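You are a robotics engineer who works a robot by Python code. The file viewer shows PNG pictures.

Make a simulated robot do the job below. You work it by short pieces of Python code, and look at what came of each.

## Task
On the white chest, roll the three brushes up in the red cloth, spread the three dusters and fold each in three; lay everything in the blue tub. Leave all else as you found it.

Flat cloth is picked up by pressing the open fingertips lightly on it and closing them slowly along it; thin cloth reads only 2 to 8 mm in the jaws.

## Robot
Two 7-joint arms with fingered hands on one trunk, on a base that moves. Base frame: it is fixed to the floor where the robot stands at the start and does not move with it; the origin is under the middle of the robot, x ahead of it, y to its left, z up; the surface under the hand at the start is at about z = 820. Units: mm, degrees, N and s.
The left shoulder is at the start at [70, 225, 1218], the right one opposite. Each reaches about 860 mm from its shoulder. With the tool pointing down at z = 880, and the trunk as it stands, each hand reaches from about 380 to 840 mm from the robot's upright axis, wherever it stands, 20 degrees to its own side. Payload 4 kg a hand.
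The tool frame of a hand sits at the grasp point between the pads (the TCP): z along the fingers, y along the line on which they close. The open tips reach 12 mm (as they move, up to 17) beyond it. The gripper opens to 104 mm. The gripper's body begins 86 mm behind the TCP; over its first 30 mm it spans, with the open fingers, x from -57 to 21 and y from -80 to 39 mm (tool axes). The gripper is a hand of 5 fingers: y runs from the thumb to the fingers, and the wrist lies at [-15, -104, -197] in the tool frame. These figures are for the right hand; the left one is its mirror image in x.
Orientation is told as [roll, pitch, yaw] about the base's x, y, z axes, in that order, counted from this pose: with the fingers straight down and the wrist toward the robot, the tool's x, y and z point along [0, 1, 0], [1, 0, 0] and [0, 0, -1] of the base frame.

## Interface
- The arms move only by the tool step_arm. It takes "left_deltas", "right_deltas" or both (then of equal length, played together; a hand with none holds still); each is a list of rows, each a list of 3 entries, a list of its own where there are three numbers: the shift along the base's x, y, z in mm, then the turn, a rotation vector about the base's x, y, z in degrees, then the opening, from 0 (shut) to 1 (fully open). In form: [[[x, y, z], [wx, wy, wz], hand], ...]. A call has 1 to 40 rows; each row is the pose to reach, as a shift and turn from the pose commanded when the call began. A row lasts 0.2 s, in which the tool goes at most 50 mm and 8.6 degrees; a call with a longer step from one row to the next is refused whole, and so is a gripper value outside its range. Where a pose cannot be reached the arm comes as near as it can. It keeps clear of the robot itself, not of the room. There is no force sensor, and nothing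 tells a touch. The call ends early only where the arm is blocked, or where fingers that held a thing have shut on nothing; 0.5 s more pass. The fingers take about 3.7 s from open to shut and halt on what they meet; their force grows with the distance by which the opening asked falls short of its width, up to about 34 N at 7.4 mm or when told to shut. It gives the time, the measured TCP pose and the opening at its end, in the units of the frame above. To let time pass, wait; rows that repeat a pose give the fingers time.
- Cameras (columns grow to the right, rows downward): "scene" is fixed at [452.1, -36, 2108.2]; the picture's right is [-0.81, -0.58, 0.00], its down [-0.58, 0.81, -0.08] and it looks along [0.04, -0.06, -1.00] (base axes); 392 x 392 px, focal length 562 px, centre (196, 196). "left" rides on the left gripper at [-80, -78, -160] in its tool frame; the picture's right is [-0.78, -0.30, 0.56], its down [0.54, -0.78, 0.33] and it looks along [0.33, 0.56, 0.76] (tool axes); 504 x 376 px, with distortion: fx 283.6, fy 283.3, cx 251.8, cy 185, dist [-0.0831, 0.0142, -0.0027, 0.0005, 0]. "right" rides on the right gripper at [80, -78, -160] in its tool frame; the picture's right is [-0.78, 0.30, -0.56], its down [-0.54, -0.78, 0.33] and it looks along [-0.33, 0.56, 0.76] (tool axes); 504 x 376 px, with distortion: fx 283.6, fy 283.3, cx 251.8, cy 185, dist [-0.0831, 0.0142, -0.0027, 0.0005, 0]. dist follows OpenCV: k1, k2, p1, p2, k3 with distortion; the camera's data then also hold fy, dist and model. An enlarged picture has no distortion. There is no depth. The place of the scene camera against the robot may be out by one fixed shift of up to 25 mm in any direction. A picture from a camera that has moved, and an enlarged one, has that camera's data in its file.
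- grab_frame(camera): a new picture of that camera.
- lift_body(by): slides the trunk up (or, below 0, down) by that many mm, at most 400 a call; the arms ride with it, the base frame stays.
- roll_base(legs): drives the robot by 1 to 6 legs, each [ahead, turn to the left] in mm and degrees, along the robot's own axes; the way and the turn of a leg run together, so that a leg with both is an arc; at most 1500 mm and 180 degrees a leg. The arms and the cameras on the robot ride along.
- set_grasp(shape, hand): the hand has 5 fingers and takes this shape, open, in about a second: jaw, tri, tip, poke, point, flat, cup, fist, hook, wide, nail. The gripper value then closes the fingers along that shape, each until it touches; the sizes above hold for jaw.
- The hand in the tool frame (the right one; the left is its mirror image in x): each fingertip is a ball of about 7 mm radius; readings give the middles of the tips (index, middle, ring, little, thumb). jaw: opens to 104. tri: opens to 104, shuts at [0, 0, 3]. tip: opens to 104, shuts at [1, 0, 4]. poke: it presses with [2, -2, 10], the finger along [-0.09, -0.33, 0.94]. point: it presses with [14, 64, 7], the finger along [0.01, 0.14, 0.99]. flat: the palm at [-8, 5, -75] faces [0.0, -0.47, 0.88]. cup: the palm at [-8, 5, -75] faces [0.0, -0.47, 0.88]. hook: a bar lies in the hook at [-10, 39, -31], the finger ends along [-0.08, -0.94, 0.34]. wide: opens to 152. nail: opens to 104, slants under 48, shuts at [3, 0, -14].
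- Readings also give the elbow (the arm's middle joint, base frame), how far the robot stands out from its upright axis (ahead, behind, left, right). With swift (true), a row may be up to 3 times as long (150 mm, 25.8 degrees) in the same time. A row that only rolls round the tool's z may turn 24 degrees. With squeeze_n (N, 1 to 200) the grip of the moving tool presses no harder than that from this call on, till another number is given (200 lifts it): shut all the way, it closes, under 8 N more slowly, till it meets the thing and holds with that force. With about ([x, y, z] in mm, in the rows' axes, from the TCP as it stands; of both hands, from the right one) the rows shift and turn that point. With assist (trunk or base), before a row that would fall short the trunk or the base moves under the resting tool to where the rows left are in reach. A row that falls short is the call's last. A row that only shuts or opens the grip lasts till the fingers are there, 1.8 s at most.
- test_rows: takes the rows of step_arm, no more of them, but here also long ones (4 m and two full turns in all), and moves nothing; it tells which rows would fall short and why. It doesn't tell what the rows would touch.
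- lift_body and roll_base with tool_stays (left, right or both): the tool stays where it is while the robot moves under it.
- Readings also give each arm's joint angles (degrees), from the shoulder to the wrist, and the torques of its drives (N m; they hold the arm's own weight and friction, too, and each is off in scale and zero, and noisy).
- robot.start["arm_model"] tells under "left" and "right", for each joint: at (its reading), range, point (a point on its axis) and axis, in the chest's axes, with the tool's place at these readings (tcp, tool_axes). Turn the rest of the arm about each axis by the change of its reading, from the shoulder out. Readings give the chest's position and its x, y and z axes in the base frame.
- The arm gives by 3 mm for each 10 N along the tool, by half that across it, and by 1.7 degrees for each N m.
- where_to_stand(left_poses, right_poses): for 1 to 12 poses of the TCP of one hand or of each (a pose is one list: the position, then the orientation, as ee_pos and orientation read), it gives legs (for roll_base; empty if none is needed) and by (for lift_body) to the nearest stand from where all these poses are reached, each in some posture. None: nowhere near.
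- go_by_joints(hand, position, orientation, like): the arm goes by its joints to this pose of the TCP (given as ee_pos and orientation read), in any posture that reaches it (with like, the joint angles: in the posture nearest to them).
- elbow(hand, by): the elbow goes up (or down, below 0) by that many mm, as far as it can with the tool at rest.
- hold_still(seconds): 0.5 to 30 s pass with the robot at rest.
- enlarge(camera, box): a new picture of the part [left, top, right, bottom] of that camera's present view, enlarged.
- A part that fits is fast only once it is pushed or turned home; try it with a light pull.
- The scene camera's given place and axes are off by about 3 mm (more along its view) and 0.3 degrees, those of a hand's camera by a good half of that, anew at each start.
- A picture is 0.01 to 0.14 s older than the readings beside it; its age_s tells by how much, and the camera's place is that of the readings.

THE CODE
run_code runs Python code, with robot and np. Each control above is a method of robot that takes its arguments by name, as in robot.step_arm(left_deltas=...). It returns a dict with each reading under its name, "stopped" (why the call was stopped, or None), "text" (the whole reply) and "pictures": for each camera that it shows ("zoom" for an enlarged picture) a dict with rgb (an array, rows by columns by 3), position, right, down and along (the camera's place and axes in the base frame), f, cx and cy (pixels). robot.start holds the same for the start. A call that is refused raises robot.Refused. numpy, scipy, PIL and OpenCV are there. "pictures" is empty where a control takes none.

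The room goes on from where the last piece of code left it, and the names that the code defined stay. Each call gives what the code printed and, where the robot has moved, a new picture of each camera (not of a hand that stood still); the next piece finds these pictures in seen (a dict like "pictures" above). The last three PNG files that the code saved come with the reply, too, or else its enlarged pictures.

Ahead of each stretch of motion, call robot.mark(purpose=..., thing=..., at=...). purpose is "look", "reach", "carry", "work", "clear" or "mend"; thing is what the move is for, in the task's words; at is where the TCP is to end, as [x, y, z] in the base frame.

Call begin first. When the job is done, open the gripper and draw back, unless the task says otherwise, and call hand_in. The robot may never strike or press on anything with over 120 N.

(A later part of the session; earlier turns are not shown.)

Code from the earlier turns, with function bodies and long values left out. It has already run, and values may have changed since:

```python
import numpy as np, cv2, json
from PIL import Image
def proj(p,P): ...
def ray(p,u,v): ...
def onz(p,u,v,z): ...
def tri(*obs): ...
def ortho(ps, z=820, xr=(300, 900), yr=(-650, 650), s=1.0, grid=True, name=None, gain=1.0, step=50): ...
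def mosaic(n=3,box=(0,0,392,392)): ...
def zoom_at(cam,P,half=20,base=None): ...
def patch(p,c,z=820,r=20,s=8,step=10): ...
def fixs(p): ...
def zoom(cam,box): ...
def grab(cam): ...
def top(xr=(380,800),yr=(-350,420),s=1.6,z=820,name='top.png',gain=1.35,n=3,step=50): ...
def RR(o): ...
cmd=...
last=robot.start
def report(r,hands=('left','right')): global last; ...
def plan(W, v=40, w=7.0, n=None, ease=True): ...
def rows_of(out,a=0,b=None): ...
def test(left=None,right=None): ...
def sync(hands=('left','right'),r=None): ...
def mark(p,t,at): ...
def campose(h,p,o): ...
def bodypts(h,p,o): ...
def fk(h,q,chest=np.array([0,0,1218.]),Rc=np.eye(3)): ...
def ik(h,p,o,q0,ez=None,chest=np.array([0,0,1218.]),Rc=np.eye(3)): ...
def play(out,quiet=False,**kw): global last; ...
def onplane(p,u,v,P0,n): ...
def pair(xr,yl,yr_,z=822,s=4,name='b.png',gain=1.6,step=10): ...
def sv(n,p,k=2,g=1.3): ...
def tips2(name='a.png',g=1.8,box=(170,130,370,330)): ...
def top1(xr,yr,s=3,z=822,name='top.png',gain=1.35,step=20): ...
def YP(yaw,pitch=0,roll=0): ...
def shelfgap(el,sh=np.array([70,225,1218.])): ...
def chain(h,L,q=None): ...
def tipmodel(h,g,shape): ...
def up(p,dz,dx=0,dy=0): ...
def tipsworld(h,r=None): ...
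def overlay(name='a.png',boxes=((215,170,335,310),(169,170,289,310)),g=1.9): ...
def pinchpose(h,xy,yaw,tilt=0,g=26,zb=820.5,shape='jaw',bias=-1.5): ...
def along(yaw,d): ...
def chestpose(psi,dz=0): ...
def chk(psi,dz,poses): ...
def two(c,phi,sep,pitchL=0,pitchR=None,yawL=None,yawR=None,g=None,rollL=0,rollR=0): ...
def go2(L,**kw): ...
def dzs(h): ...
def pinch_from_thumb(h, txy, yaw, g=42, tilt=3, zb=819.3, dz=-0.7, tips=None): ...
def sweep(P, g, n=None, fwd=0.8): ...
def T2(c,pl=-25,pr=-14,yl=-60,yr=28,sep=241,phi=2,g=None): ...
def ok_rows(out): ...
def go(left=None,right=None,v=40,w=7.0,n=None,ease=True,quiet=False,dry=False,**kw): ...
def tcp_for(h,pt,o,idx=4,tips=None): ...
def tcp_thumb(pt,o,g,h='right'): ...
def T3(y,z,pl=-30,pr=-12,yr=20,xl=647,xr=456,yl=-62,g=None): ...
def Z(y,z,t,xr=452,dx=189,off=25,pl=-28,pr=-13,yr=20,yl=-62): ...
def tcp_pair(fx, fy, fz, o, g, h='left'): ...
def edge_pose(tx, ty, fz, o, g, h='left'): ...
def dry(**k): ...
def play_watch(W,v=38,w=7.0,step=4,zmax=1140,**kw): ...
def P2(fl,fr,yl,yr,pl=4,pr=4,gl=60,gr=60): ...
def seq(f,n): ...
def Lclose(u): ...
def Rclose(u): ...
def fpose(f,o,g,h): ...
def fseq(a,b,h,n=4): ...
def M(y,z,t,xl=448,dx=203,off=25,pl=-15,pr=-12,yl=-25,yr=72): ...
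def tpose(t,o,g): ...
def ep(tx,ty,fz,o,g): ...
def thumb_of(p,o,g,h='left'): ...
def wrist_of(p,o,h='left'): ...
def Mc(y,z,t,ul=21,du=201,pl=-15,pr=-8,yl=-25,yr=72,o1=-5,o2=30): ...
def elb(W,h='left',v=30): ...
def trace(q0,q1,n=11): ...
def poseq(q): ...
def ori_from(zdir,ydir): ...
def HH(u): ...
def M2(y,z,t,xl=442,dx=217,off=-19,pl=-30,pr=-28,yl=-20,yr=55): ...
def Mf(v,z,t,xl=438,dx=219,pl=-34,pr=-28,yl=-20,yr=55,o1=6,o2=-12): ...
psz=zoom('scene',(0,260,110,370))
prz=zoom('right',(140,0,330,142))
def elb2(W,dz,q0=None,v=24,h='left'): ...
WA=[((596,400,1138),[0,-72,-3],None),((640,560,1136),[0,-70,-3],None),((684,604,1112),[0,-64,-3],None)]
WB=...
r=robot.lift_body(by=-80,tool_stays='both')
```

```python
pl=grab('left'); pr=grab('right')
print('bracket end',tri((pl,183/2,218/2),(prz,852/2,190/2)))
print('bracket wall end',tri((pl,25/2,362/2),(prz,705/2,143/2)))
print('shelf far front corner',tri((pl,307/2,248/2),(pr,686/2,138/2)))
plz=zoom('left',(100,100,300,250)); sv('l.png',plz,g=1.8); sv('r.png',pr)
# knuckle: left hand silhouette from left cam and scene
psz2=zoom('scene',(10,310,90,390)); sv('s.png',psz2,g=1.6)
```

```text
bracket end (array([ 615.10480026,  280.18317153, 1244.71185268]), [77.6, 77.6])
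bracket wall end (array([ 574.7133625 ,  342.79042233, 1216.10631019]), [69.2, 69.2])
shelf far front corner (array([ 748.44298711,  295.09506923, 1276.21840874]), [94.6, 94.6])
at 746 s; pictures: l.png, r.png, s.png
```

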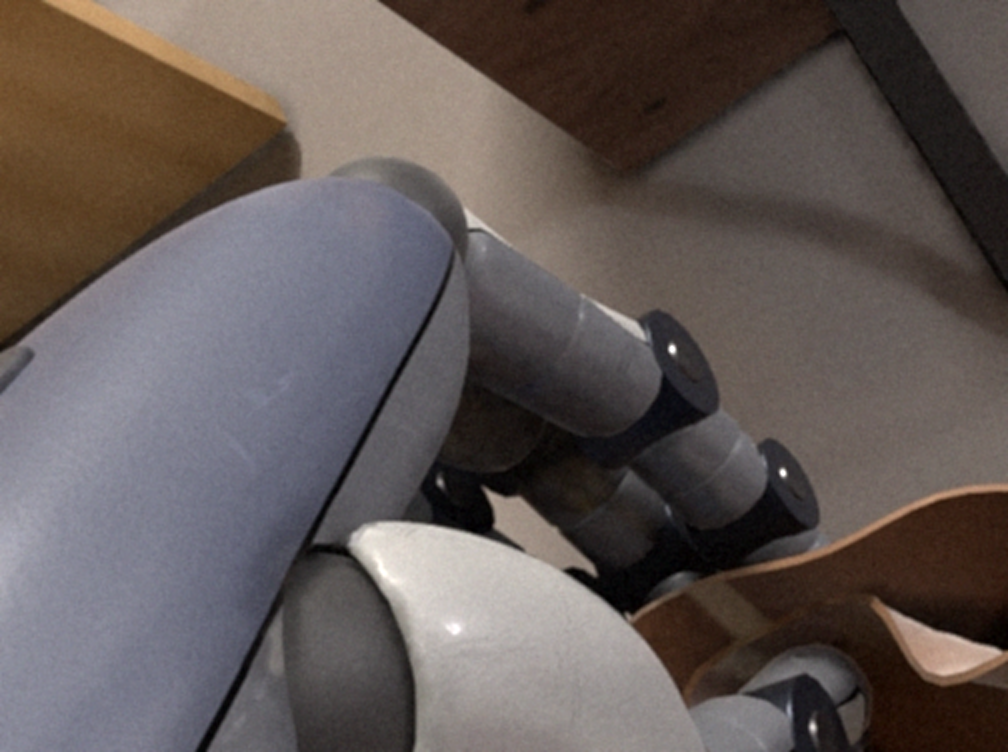

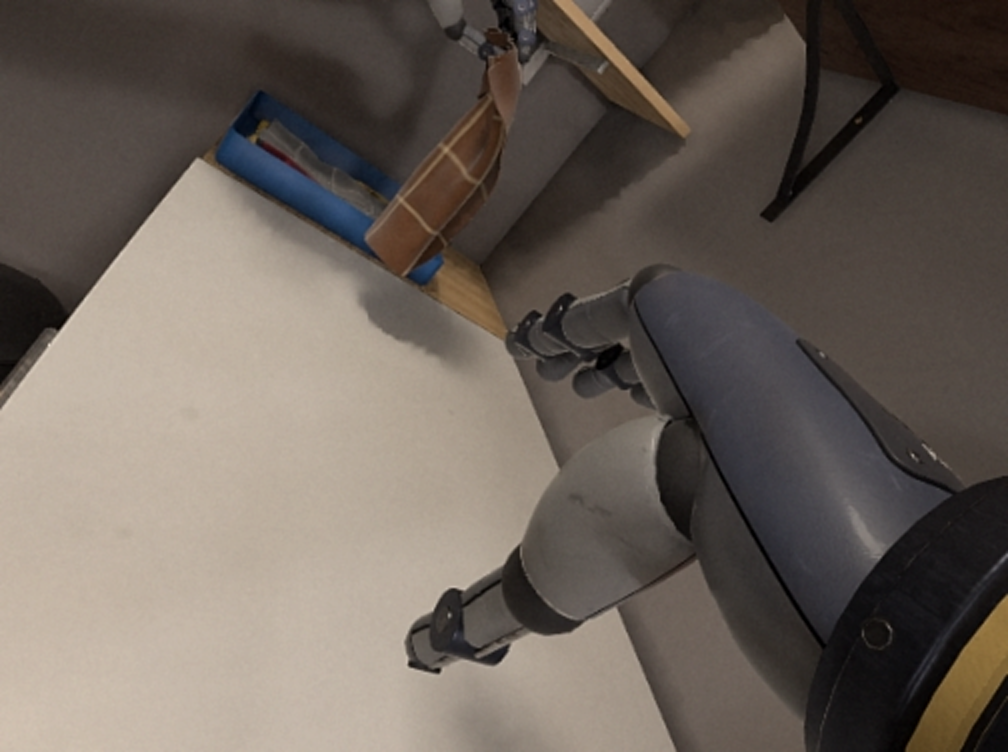

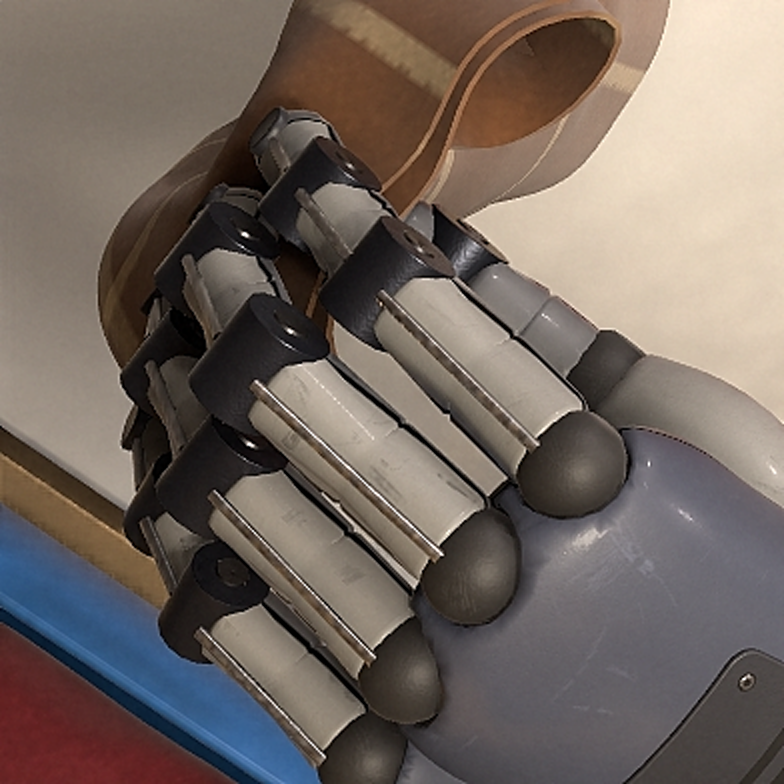

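```python
print('corner',onz(pr,686/2,138/2,1221).round(),'back corner',onz(prz,868/2,283/2,1221).round())
for z in (1221,1210,1200): print(z,'bracket top end',onz(prz,860/2,175/2,z).round(),'bottom end',onz(prz,845/2,207/2,z).round(),'wall end',onz(prz,703/2,148/2,z).round())
WA=[((596,400,1131),[0,-73,-3],None),((636,550,1129),[0,-71,-3],None),((680,592,1108),[0,-64,-3],None)]
WB=[((660,592,1082),[0,-60,-4],None),((600,591,1030),[0,-50,-5],None),((530,590,960),[0,-40,-6],None),((475,589,897),[0,-32,-7],None),((448,588,860),[0,-29,-7],None)]
r_=elb2(WA+WB,-182); print('max',max(x[3][2] for x in r_))
for x in r_[::4]+[r_[-1]]: print('   ',x)
go(left=WA+WB,v=22,dry=True)
```

```text
corner [ 846.  332. 1221.] back corner [ 851.  629. 1221.]
1221 bracket top end [ 709.  364. 1221.] bottom end [ 749.  468. 1221.] wall end [ 740.  759. 1221.]
1210 bracket top end [ 685.  293. 1210.] bottom end [ 721.  388. 1210.] wall end [ 713.  651. 1210.]
1200 bracket top end [ 663.  229. 1200.] bottom end [ 696.  315. 1200.] wall end [ 688.  553. 1200.]
max 1040
    ([582, 242, 1137], [72, 68, -55, 130, -1, -54, 79], 0.0, [207, 524, 1004])
    ([588, 336, 1133], [66, 82, -52, 124, -9, -36, 93], 0.0, [130, 550, 1022])
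    ([600, 430, 1131], [62, 90, -52, 112, -27, -22, 116], 0.0, [92, 555, 1038])
    ([624, 524, 1130], [61, 88, -50, 93, -80, -7, 169], 0.1, [100, 554, 1034])
    ([680, 592, 1109], [52, 64, -14, 67, -73, 26, 136], 0.0, [198, 520, 961])
    ([615, 591, 1043], [21, 79, 0, 80, -64, 24, 142], 0.0, [110, 549, 986])
    ([546, 590, 977], [-10, 69, 37, 89, -81, 40, 151], 0.0, [67, 538, 930])
    ([483, 589, 907], [-21, 60, 50, 96, -86, 51, 150], 0.0, [27, 519, 891])
    ([448, 588, 860], [-26, 54, 53, 98, -88, 55, 147], 0.0, [1, 503, 870])
ok
at 746 s; pictures: scene
```

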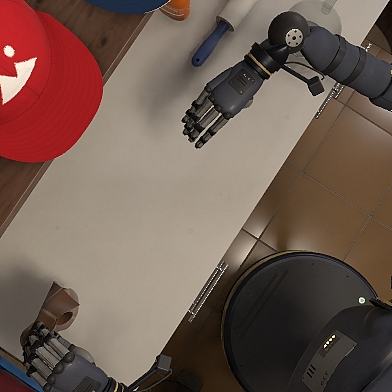

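```python
go(left=WA,v=[22,20,12])
prz=zoom('right',(130,20,290,140)); sv('r.png',prz,g=2.1); sv('l.png',zoom('left',(190,190,440,376)),g=3.0)
```

```text
left pos [679.2, 591.3, 1107.7] err [-0.8 -0.7 -0.3] ori [0.2, -64.0, -3.3] gap 11.5 elbow [168.1, 540.0, 1019.0]
   tips [[-4.7, 11.2, 3.4], [11.6, 10.5, 3.3], [27.1, 8.0, -0.5], [42.3, 10.3, -11.6], [-1.0, -4.6, -0.6]] q [74.8, 75.3, -56.1, 66.8, -28.8, 15.0, 110.8]
at 753 s; pictures: scene, left, r.png, l.png
```

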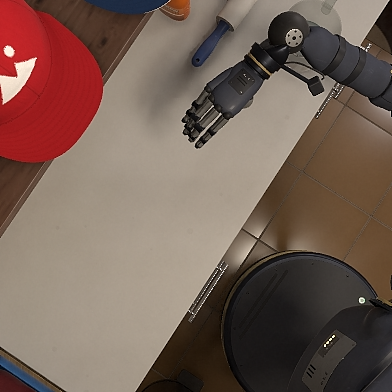

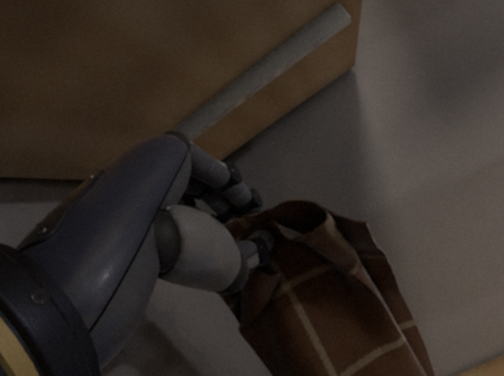

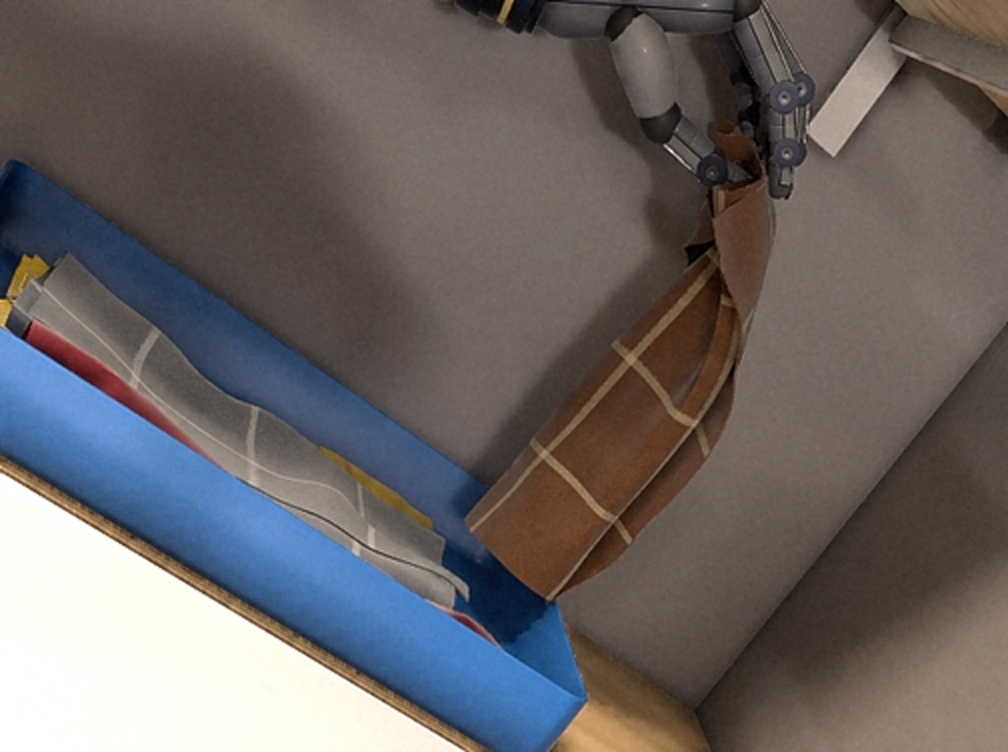

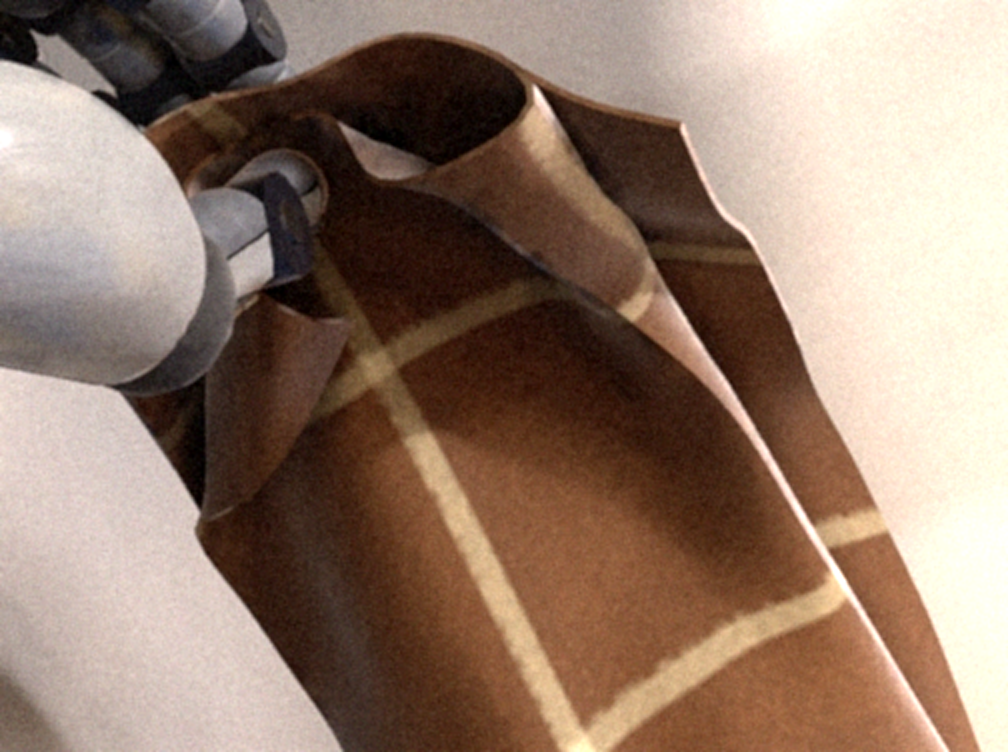

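```python
WB1=[((674,594,1084),[0,-62,-3],None),((622,592,1056),[0,-54,-4],None),((562,590,1004),[0,-45,-5],None)]
WB2=[((502,589,936),[0,-36,-6],None),((470,588,892),[0,-31,-7],None),((448,588,860),[0,-29,-7],None)]
r_=elb2(WB1+WB2,-182); print('max',max(x[3][2] for x in r_),r_[-1])
assert max(x[3][2] for x in r_)<1125
mark('carry','lay the folded brown duster in the blue tub',WB2[-1][0])
go(left=WB1,v=[10,18,18])
prz=zoom('right',(110,20,270,140)); sv('r.png',prz,g=2.1); sv('l.png',grab('left'),g=2.4)
```

```text
max 1066 ([448, 588, 860], [75, 110, -90, 98, -26, 20, 112], 0.0, [-24, 541, 1061])
left pos [560.7, 590.0, 1003.2] err [-1.3  0.  -0.8] ori [-0.2, -45.0, -4.9] gap 11.5 elbow [47.0, 555.0, 1050.0]
   tips [[-4.7, 11.2, 3.4], [11.6, 10.5, 3.3], [27.1, 8.0, -0.5], [42.3, 10.3, -11.6], [-1.1, -5.2, 0.1]] q [70.9, 97.6, -67.7, 88.0, -36.5, 18.1, 128.4]
at 756 s; pictures: scene, left, r.png, l.png
```

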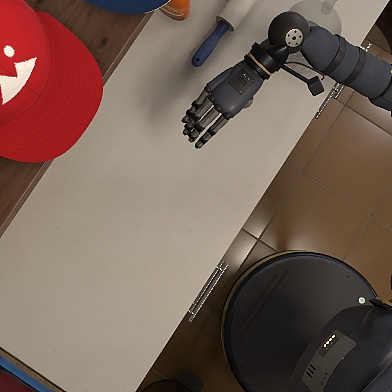

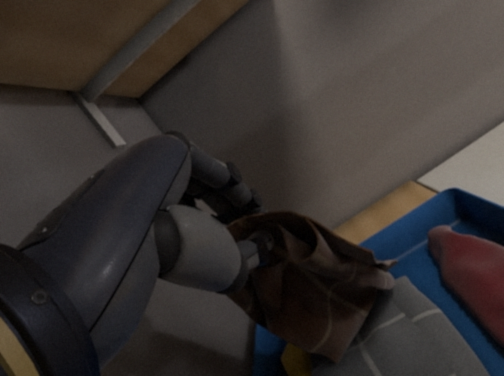

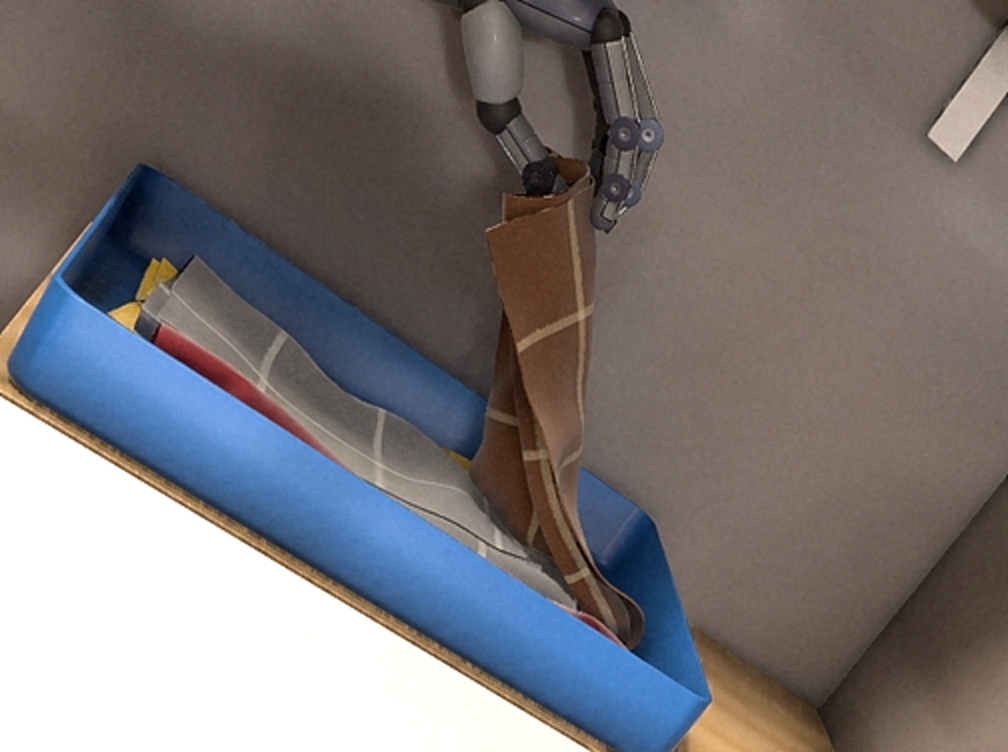

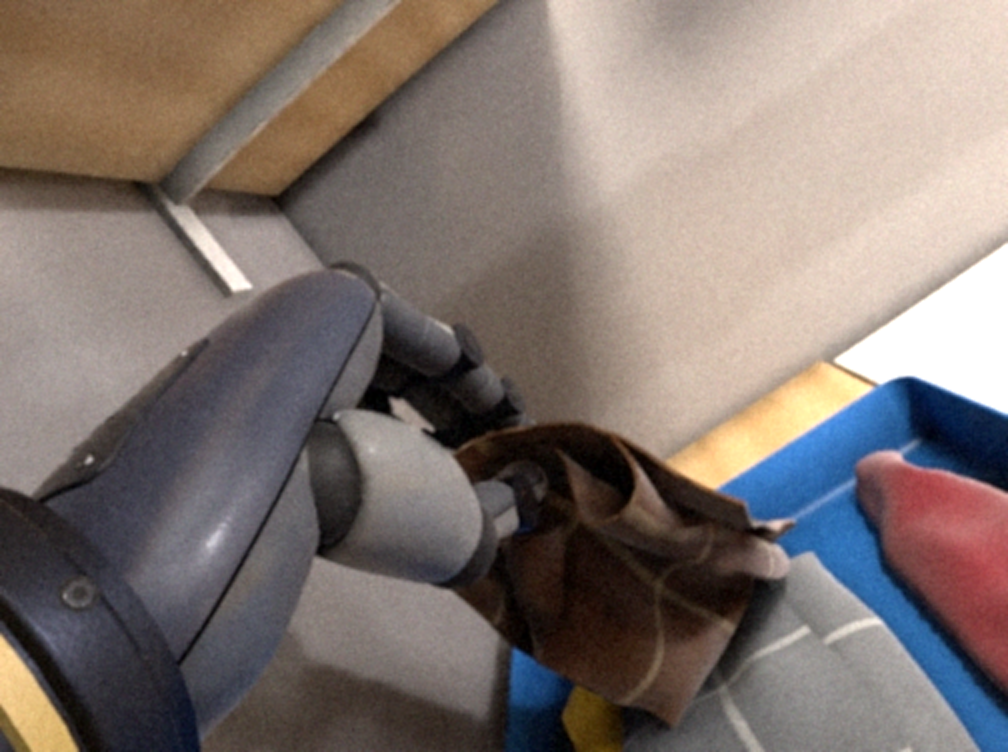

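```python
plz=zoom('left',(220,220,420,370)); sv('l.png',plz,g=3.0)
prz=zoom('right',(170,65,230,125)); sv('r.png',prz,g=2.4)
print(onz(plz,(675/2-220)*504/200,(725/2-220)*376/150,845))
```

```text
[589.72545919 617.39192828 845.        ]
at 756 s; pictures: l.png, r.png
```

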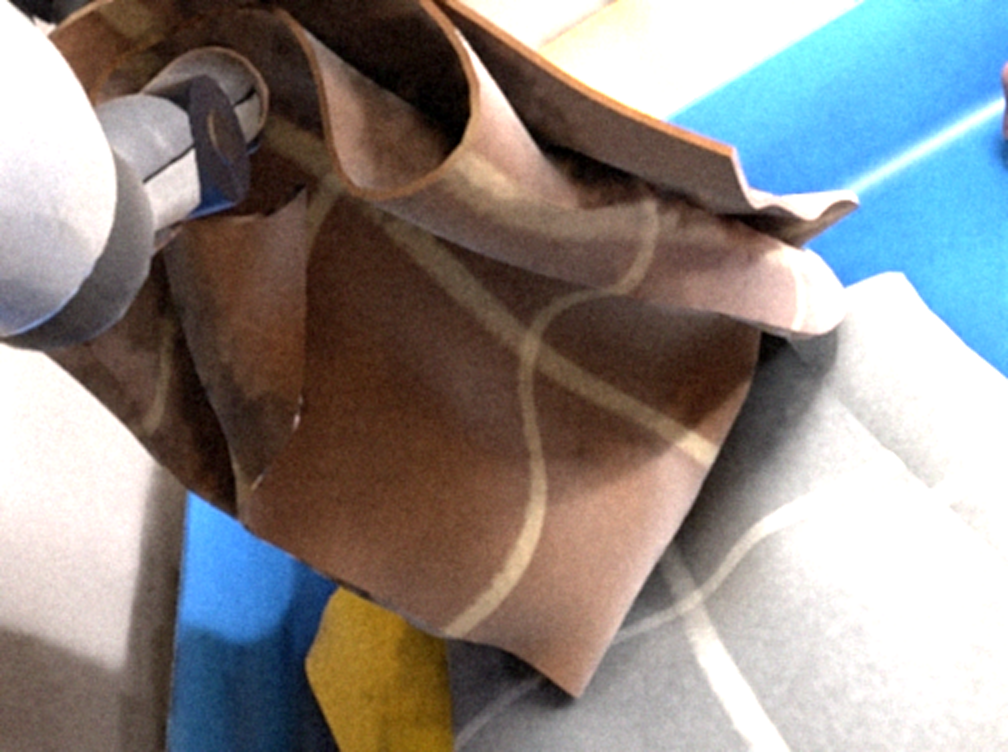

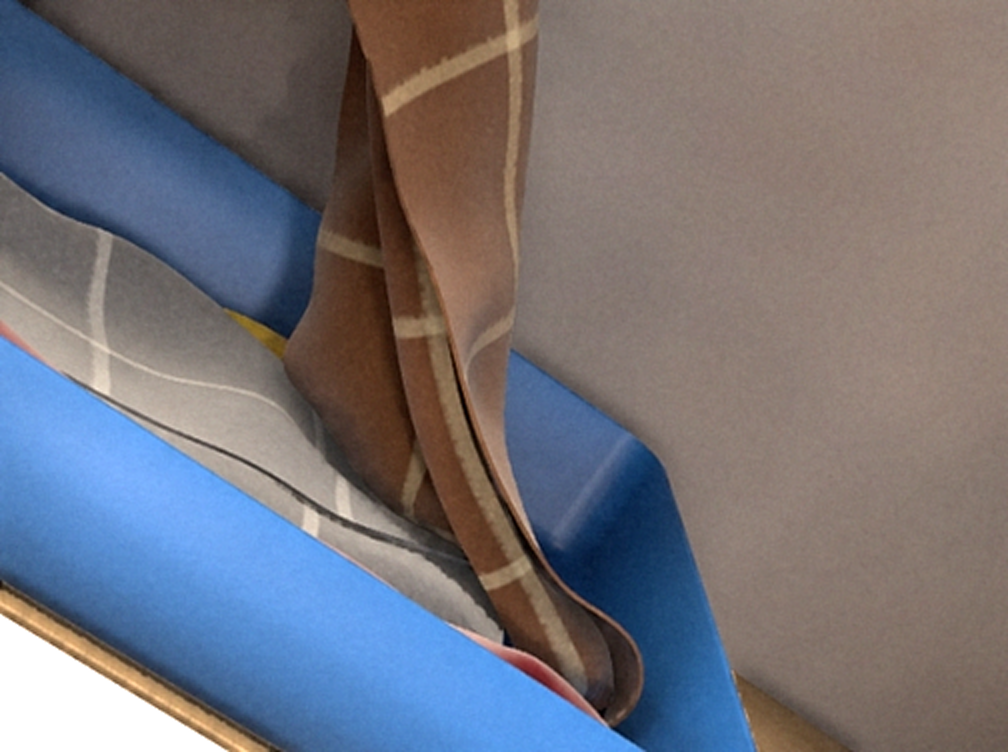

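```python
go(left=WB2,v=[18,14,10])
prz=zoom('right',(110,30,240,128)); sv('r.png',prz,g=2.1); sv('l.png',zoom('left',(170,110,470,335)),g=2.2)
```

```text
left pos [447.2, 587.8, 859.5] err [-0.8 -0.2 -0.5] ori [-0.1, -29.3, -6.8] gap 7.6 elbow [-25.0, 541.0, 1063.0]
   tips [[-6.3, 10.4, 4.8], [10.3, 8.8, 2.7], [26.8, 6.1, -0.1], [42.3, 7.9, -12.5], [-1.1, -6.3, 1.0]] q [73.4, 110.6, -89.3, 98.7, -23.5, 19.9, 110.5]
at 759 s; pictures: scene, left, r.png, l.png
```

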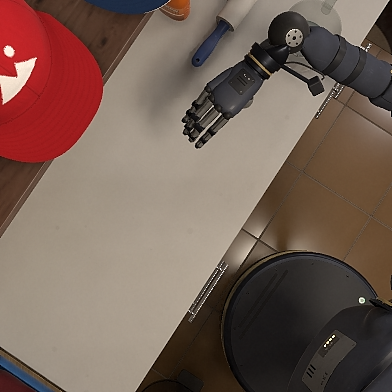

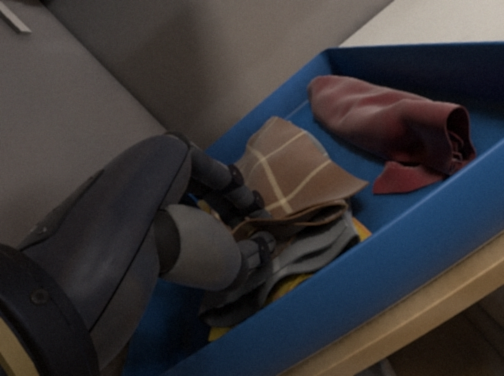

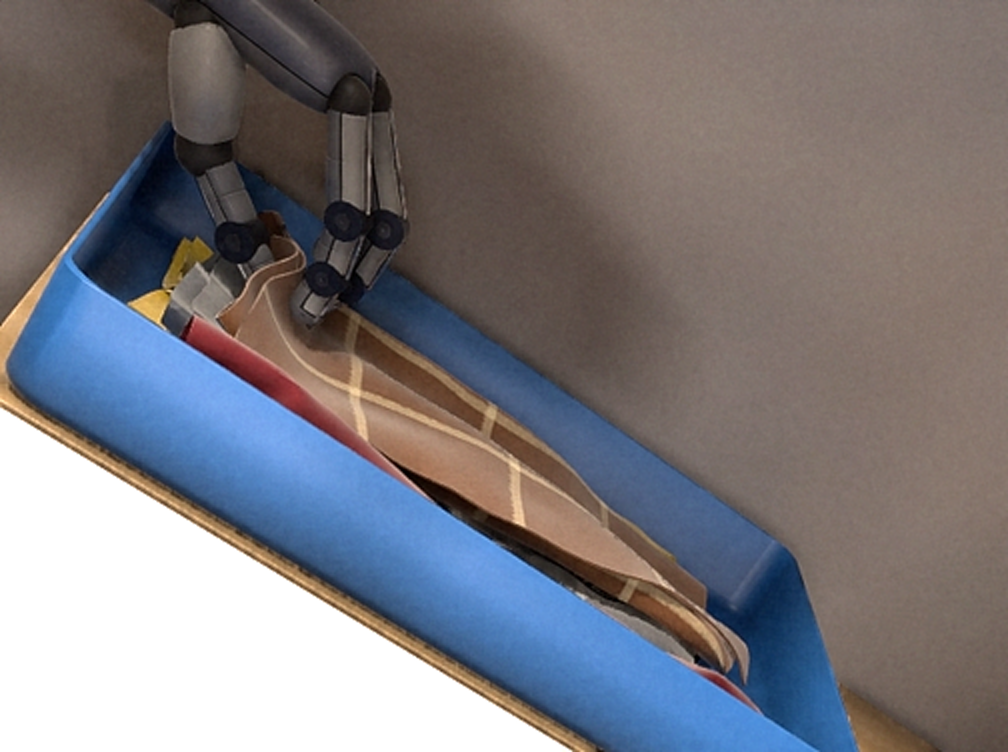

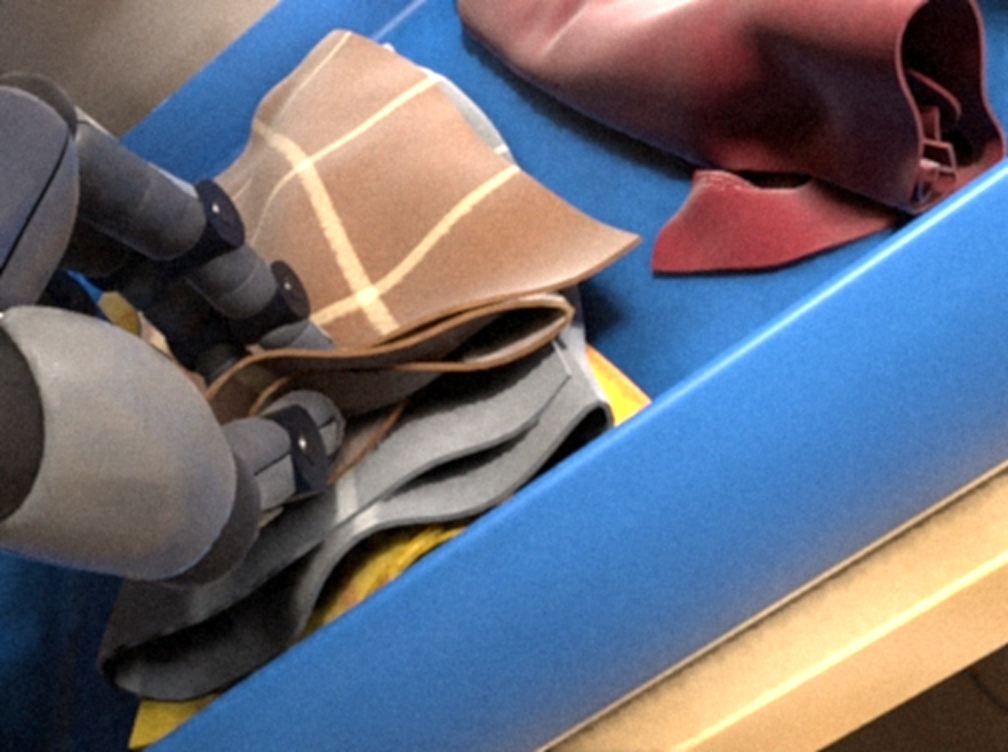

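```python
o_=[0,-30,-7]
Wr=[((446,588,859),o_,14),((443,588,864),o_,36),((434,589,892),o_,42),((452,592,958),[0,-28,-7],50)]
r_=elb2(Wr,-182); print('max',max(x[3][2] for x in r_),r_[-1])
assert max(x[3][2] for x in r_)<1125
mark('clear','let go of the brown duster in the tub',Wr[-1][0])
go(left=Wr,v=[8,8,14,22])
pz=zoom('left',(220,130,480,376)); sv('l.png',pz,g=2.0)
pl=grab('left')
ortho([pl,pz],z=848,xr=(370,760),yr=(400,740),s=2.4,name='o.png',gain=2.2,step=20)
prz=zoom('right',(110,40,230,135)); sv('r.png',prz,g=2.1)
```

```text
max 1111 ([452, 592, 958], [56, 114, -63, 97, -32, 28, 129], 0.0, [-24, 533, 1111])
left pos [451.2, 591.2, 957.3] err [-0.8 -0.8 -0.7] ori [-0.5, -28.0, -6.7] gap 49.0 elbow [-25.0, 533.0, 1108.0]
   tips [[-5.8, 32.2, 3.7], [10.6, 31.4, 4.0], [28.5, 32.0, -0.7], [42.3, 35.0, -11.4], [0.2, -33.2, 3.3]] q [56.1, 114.1, -62.5, 97.2, -33.0, 28.4, 130.3]
at 762 s; pictures: scene, left, l.png, o.png, r.png
```

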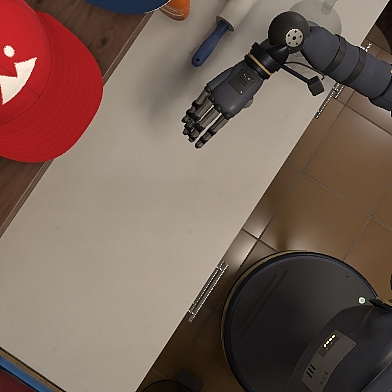

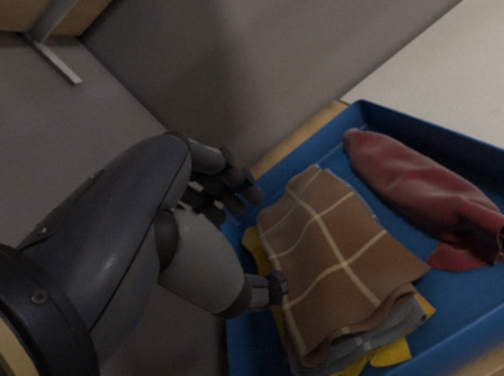

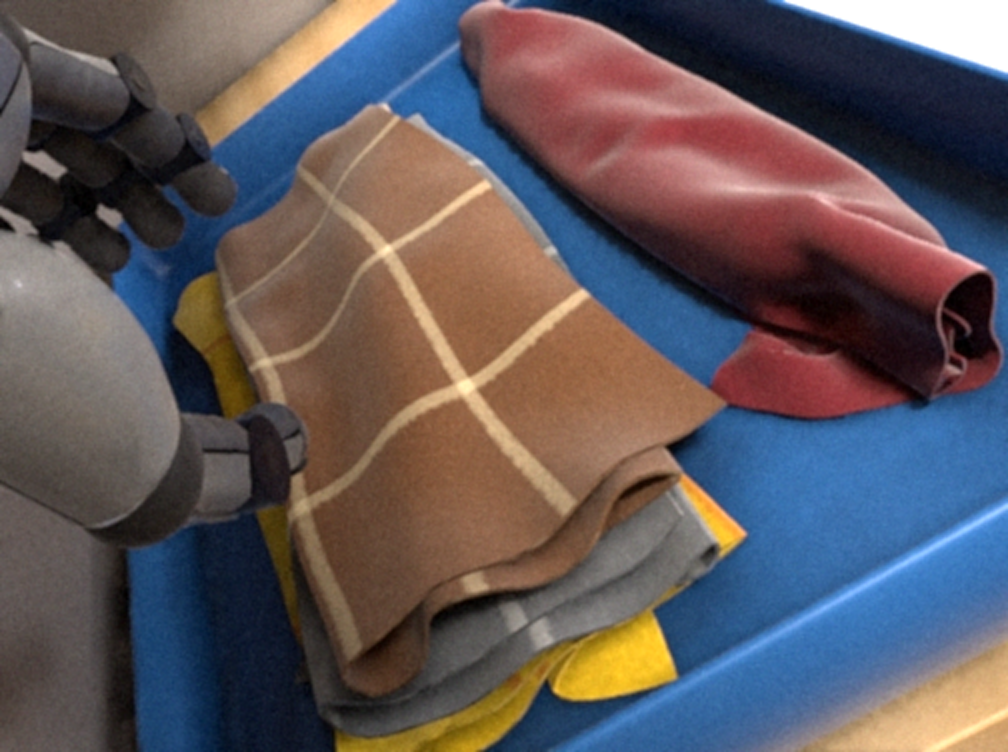

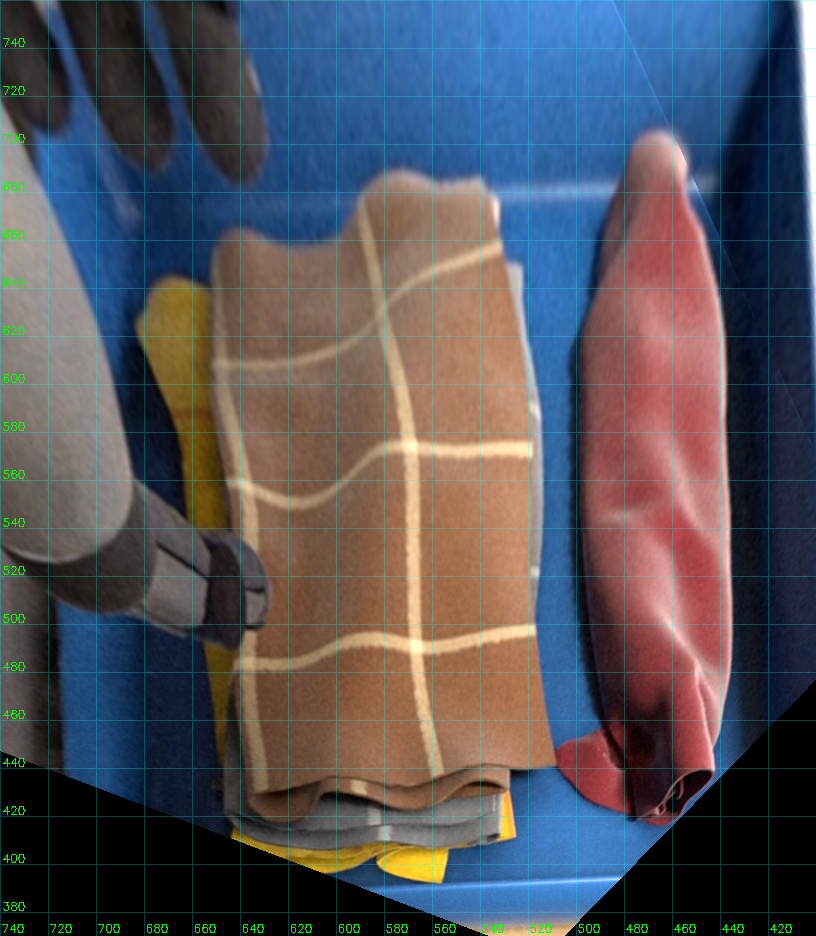

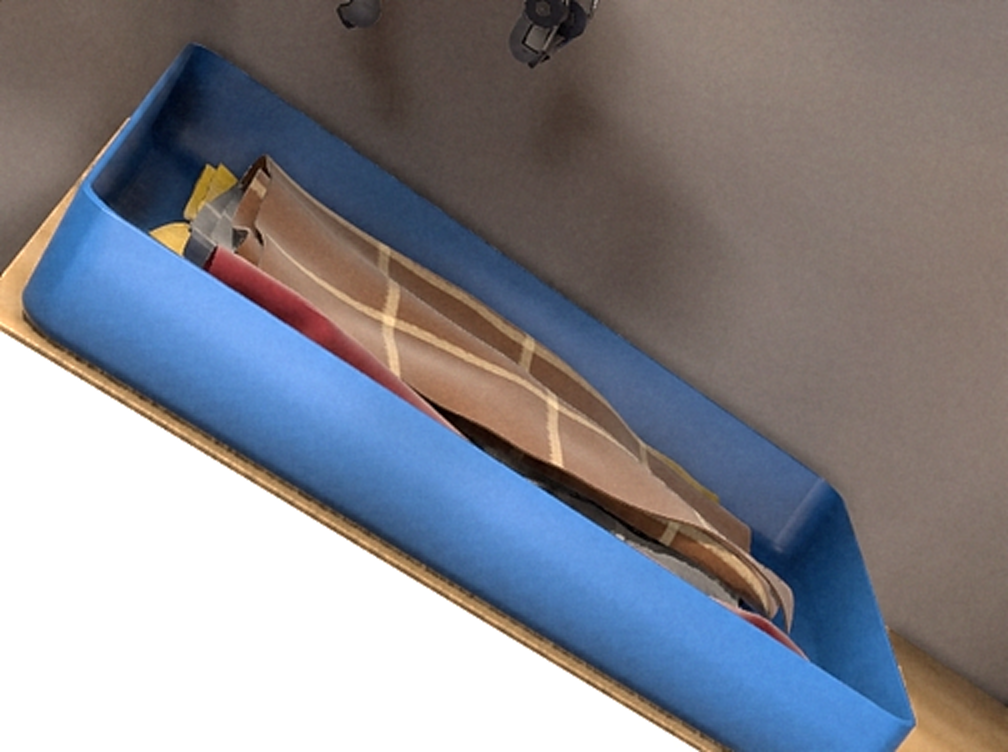

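```python
C={'a':[((545,570,1000),[0,-38,-7],70),((595,450,1030),[0,-54,-8],90),((560,250,1030),[0,-58,-12],104)],
   'b':[((560,580,1000),[0,-36,-6],70),((620,480,1040),[0,-54,-6],90),((570,250,1040),[0,-62,-8],104)],
   'c':[((540,560,995),[0,-34,-9],70),((585,430,1010),[0,-40,-12],90),((560,250,1020),[0,-44,-15],104)]}
for k,W in C.items():
    r_=elb2(W,-182,v=30); print(k,'max',max(x[3][2] for x in r_),'err',max(x[2] for x in r_),'q5',min(x[1][4] for x in r_),max(x[1][4] for x in r_),'q7',max(x[1][6] for x in r_))
    for x in r_[::4]+[r_[-1]]: print('   ',x)
    go(left=W,v=30,dry=True)
```

```text
a max 1200 err 0.0 q5 -52 -24 q7 150
    ([468, 591, 965], [55, 112, -61, 96, -34, 28, 131], 0.0, [-13, 538, 1105])
    ([560, 555, 1008], [49, 100, -47, 93, -44, 18, 140], 0.0, [47, 553, 1073])
    ([595, 439, 1030], [10, 103, -15, 109, -45, -13, 145], 0.0, [78, 548, 1106])
    ([585, 325, 1030], [-13, 115, 2, 124, -32, -35, 141], 0.0, [120, 524, 1168])
    ([560, 250, 1030], [-21, 123, 10, 134, -24, -50, 138], 0.0, [153, 500, 1200])
ok
b max 1106 err 12.5 q5 -81 1 q7 172
    ([469, 592, 964], [55, 112, -60, 96, -34, 28, 131], 0.0, [-11, 538, 1106])
    ([571, 574, 1006], [45, 96, -39, 87, -55, 24, 148], 0.0, [66, 555, 1062])
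    ([620, 469, 1040], [150, 88, -147, 98, -79, 1, 172], 12.5, [97, 554, 1050])
    ([611, 358, 1040], [140, 82, -140, 117, -14, -27, 109], 0.0, [121, 550, 1072])
    ([570, 250, 1040], [134, 72, -138, 134, -17, -52, 114], 0.0, [163, 535, 1106])
    ([570, 250, 1040], [134, 72, -138, 134, -17, -52, 114], 0.0, [163, 535, 1106])
ok
c max 1298 err 0.0 q5 -72 -29 q7 172
    ([467, 591, 965], [55, 112, -60, 96, -34, 28, 131], 0.0, [-12, 538, 1106])
    ([552, 544, 999], [43, 100, -40, 93, -52, 25, 148], 0.0, [51, 553, 1078])
    ([585, 430, 1010], [2, 112, -10, 106, -63, 0, 172], 0.0, [85, 533, 1156])
    ([579, 321, 1017], [-10, 135, -8, 121, -41, -26, 168], 0.0, [129, 459, 1263])
    ([560, 250, 1020], [-12, 146, -3, 130, -29, -37, 166], 0.0, [148, 411, 1298])
ok
at 762 s; pictures: scene
```

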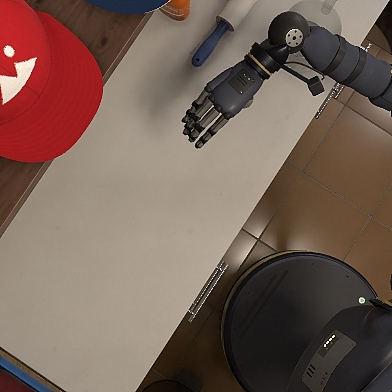

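```python
CH=np.array([0,0,1036.]); q0=np.array(last['left_joint angles'])
P0,_,_=fk('left',q0,CH); dP=cmd['left']['p']-P0
Q=[np.array(q,float) for q in ([56,99,-57,92,-34,20,130],[56,87,-54,95,-34,3,128],[56,80,-54,109,-32,-18,122],[56,70,-54,125,-24,-38,105])]
seqq=[q0]+Q; W=[]
for i in range(4):
    for u in (.5,1):
        q=seqq[i]*(1-u)+seqq[i+1]*u; P,R,E=poseq(q); o=R.as_euler('xyz',degrees=True)
        W.append((P,list(o),min(104,49+(2*i+2*u)*8))); print(P.round(),o.round(),E.round())
r_=elb2(W,-182,v=28); print('max',max(x[3][2] for x in r_),'err',max(x[2] for x in r_),'q7',max(x[1][6] for x in r_))
for x in r_[::3]+[r_[-1]]: print('   ',x)
go(left=W,v=28,dry=True)
```

```text
[504. 574. 967.] [ -2. -34.  -8.] [  11.  546. 1088.]
[553. 552. 977.] [ -4. -40.  -7.] [  47.  554. 1065.]
[594. 516. 990.] [ -5. -47.  -6.] [  75.  556. 1046.]
[ 627.  480. 1006.] [ -9. -53.  -3.] [ 104.  554. 1027.]
[ 637.  421. 1021.] [-11. -59.  -2.] [ 121.  551. 1016.]
[ 636.  366. 1038.] [-16. -64.   2.] [ 137.  547. 1005.]
[ 624.  298. 1048.] [-18. -68.   3.] [160. 540. 989.]
[ 601.  239. 1056.] [-20. -70.   4.] [183. 530. 974.]
max 1104 err 0.0 q7 130
    ([465, 588, 960], [56, 112, -62, 96, -33, 27, 130], 0.0, [-16, 537, 1104])
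    ([542, 558, 974], [58, 101, -59, 92, -34, 22, 130], 0.0, [38, 553, 1068])
    ([604, 507, 994], [59, 91, -59, 93, -32, 10, 127], 0.0, [83, 555, 1040])
    ([636, 438, 1017], [50, 84, -48, 100, -30, -4, 122], 0.0, [116, 552, 1015])
    ([635, 358, 1040], [51, 79, -48, 110, -30, -18, 119], 0.0, [139, 546, 997])
    ([618, 278, 1051], [54, 73, -52, 120, -26, -31, 110], 0.0, [166, 537, 981])
    ([601, 239, 1056], [55, 70, -53, 125, -24, -38, 105], 0.0, [180, 530, 974])
ok
at 762 s; pictures: scene
```

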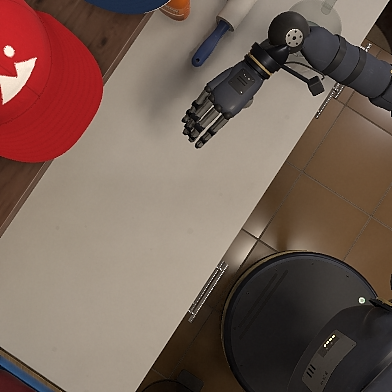

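```python
mark('clear','draw the left hand back from the tub',W[-1][0])
go(left=W,v=28,squeeze_n=200)
r=robot.hold_still(seconds=2)
prz=zoom('right',(100,35,235,145)); sv('r.png',prz,g=2.1)
ps=top(xr=(300,900),yr=(-650,480),s=1.0,name='top.png')
```

```text
left pos [600.0, 239.1, 1056.0] err [-1.1 -0.4  0.2] ori [-20.2, -70.0, 4.0] gap 97.6 elbow [180.0, 529.0, 966.0]
   tips [[-6.5, 56.7, 3.1], [11.0, 59.6, 4.3], [27.8, 59.5, 0.7], [43.3, 56.3, -19.3], [0.6, -60.2, 0.9]] q [53.2, 69.6, -50.7, 125.1, -23.7, -37.1, 103.7]
at 775 s; pictures: scene, left, r.png, top.png
```

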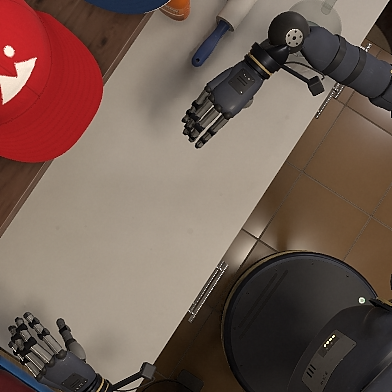

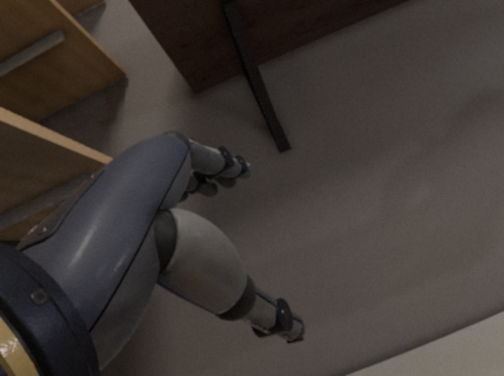

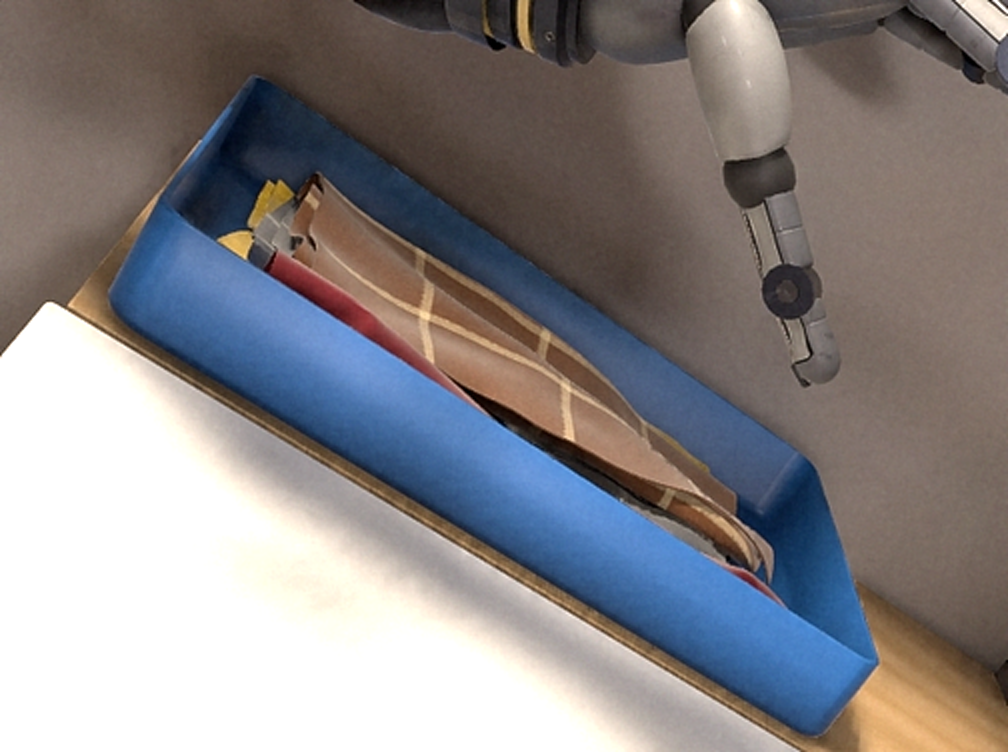

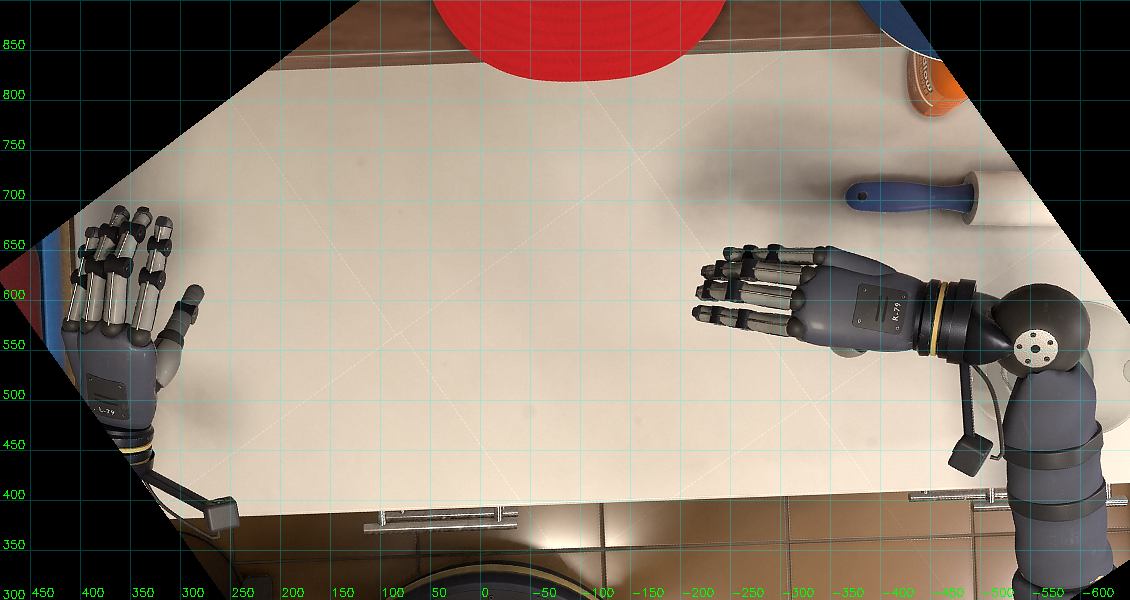

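```python
a=robot.start['pictures']['scene']['rgb']; b=robot.grab_frame(camera='scene')['pictures']['scene']['rgb']
im=np.hstack([a,b]); Image.fromarray(cv2.resize(np.clip(im*1.4,0,255).astype(np.uint8),None,fx=1.8,fy=1.8,interpolation=cv2.INTER_CUBIC)).save('cmp.png')
sv('j.png',zoom('scene',(250,0,360,110)),g=1.5)
print(last['left_finger_gap'],last['right_finger_gap'],last['right_ee_pos'],last['right_elbow'])
```

```text
97.6 95.9 [560.0, -240.2, 1011.3] [258.0, -496.0, 1010.0]
at 778 s; pictures: cmp.png, j.png
```

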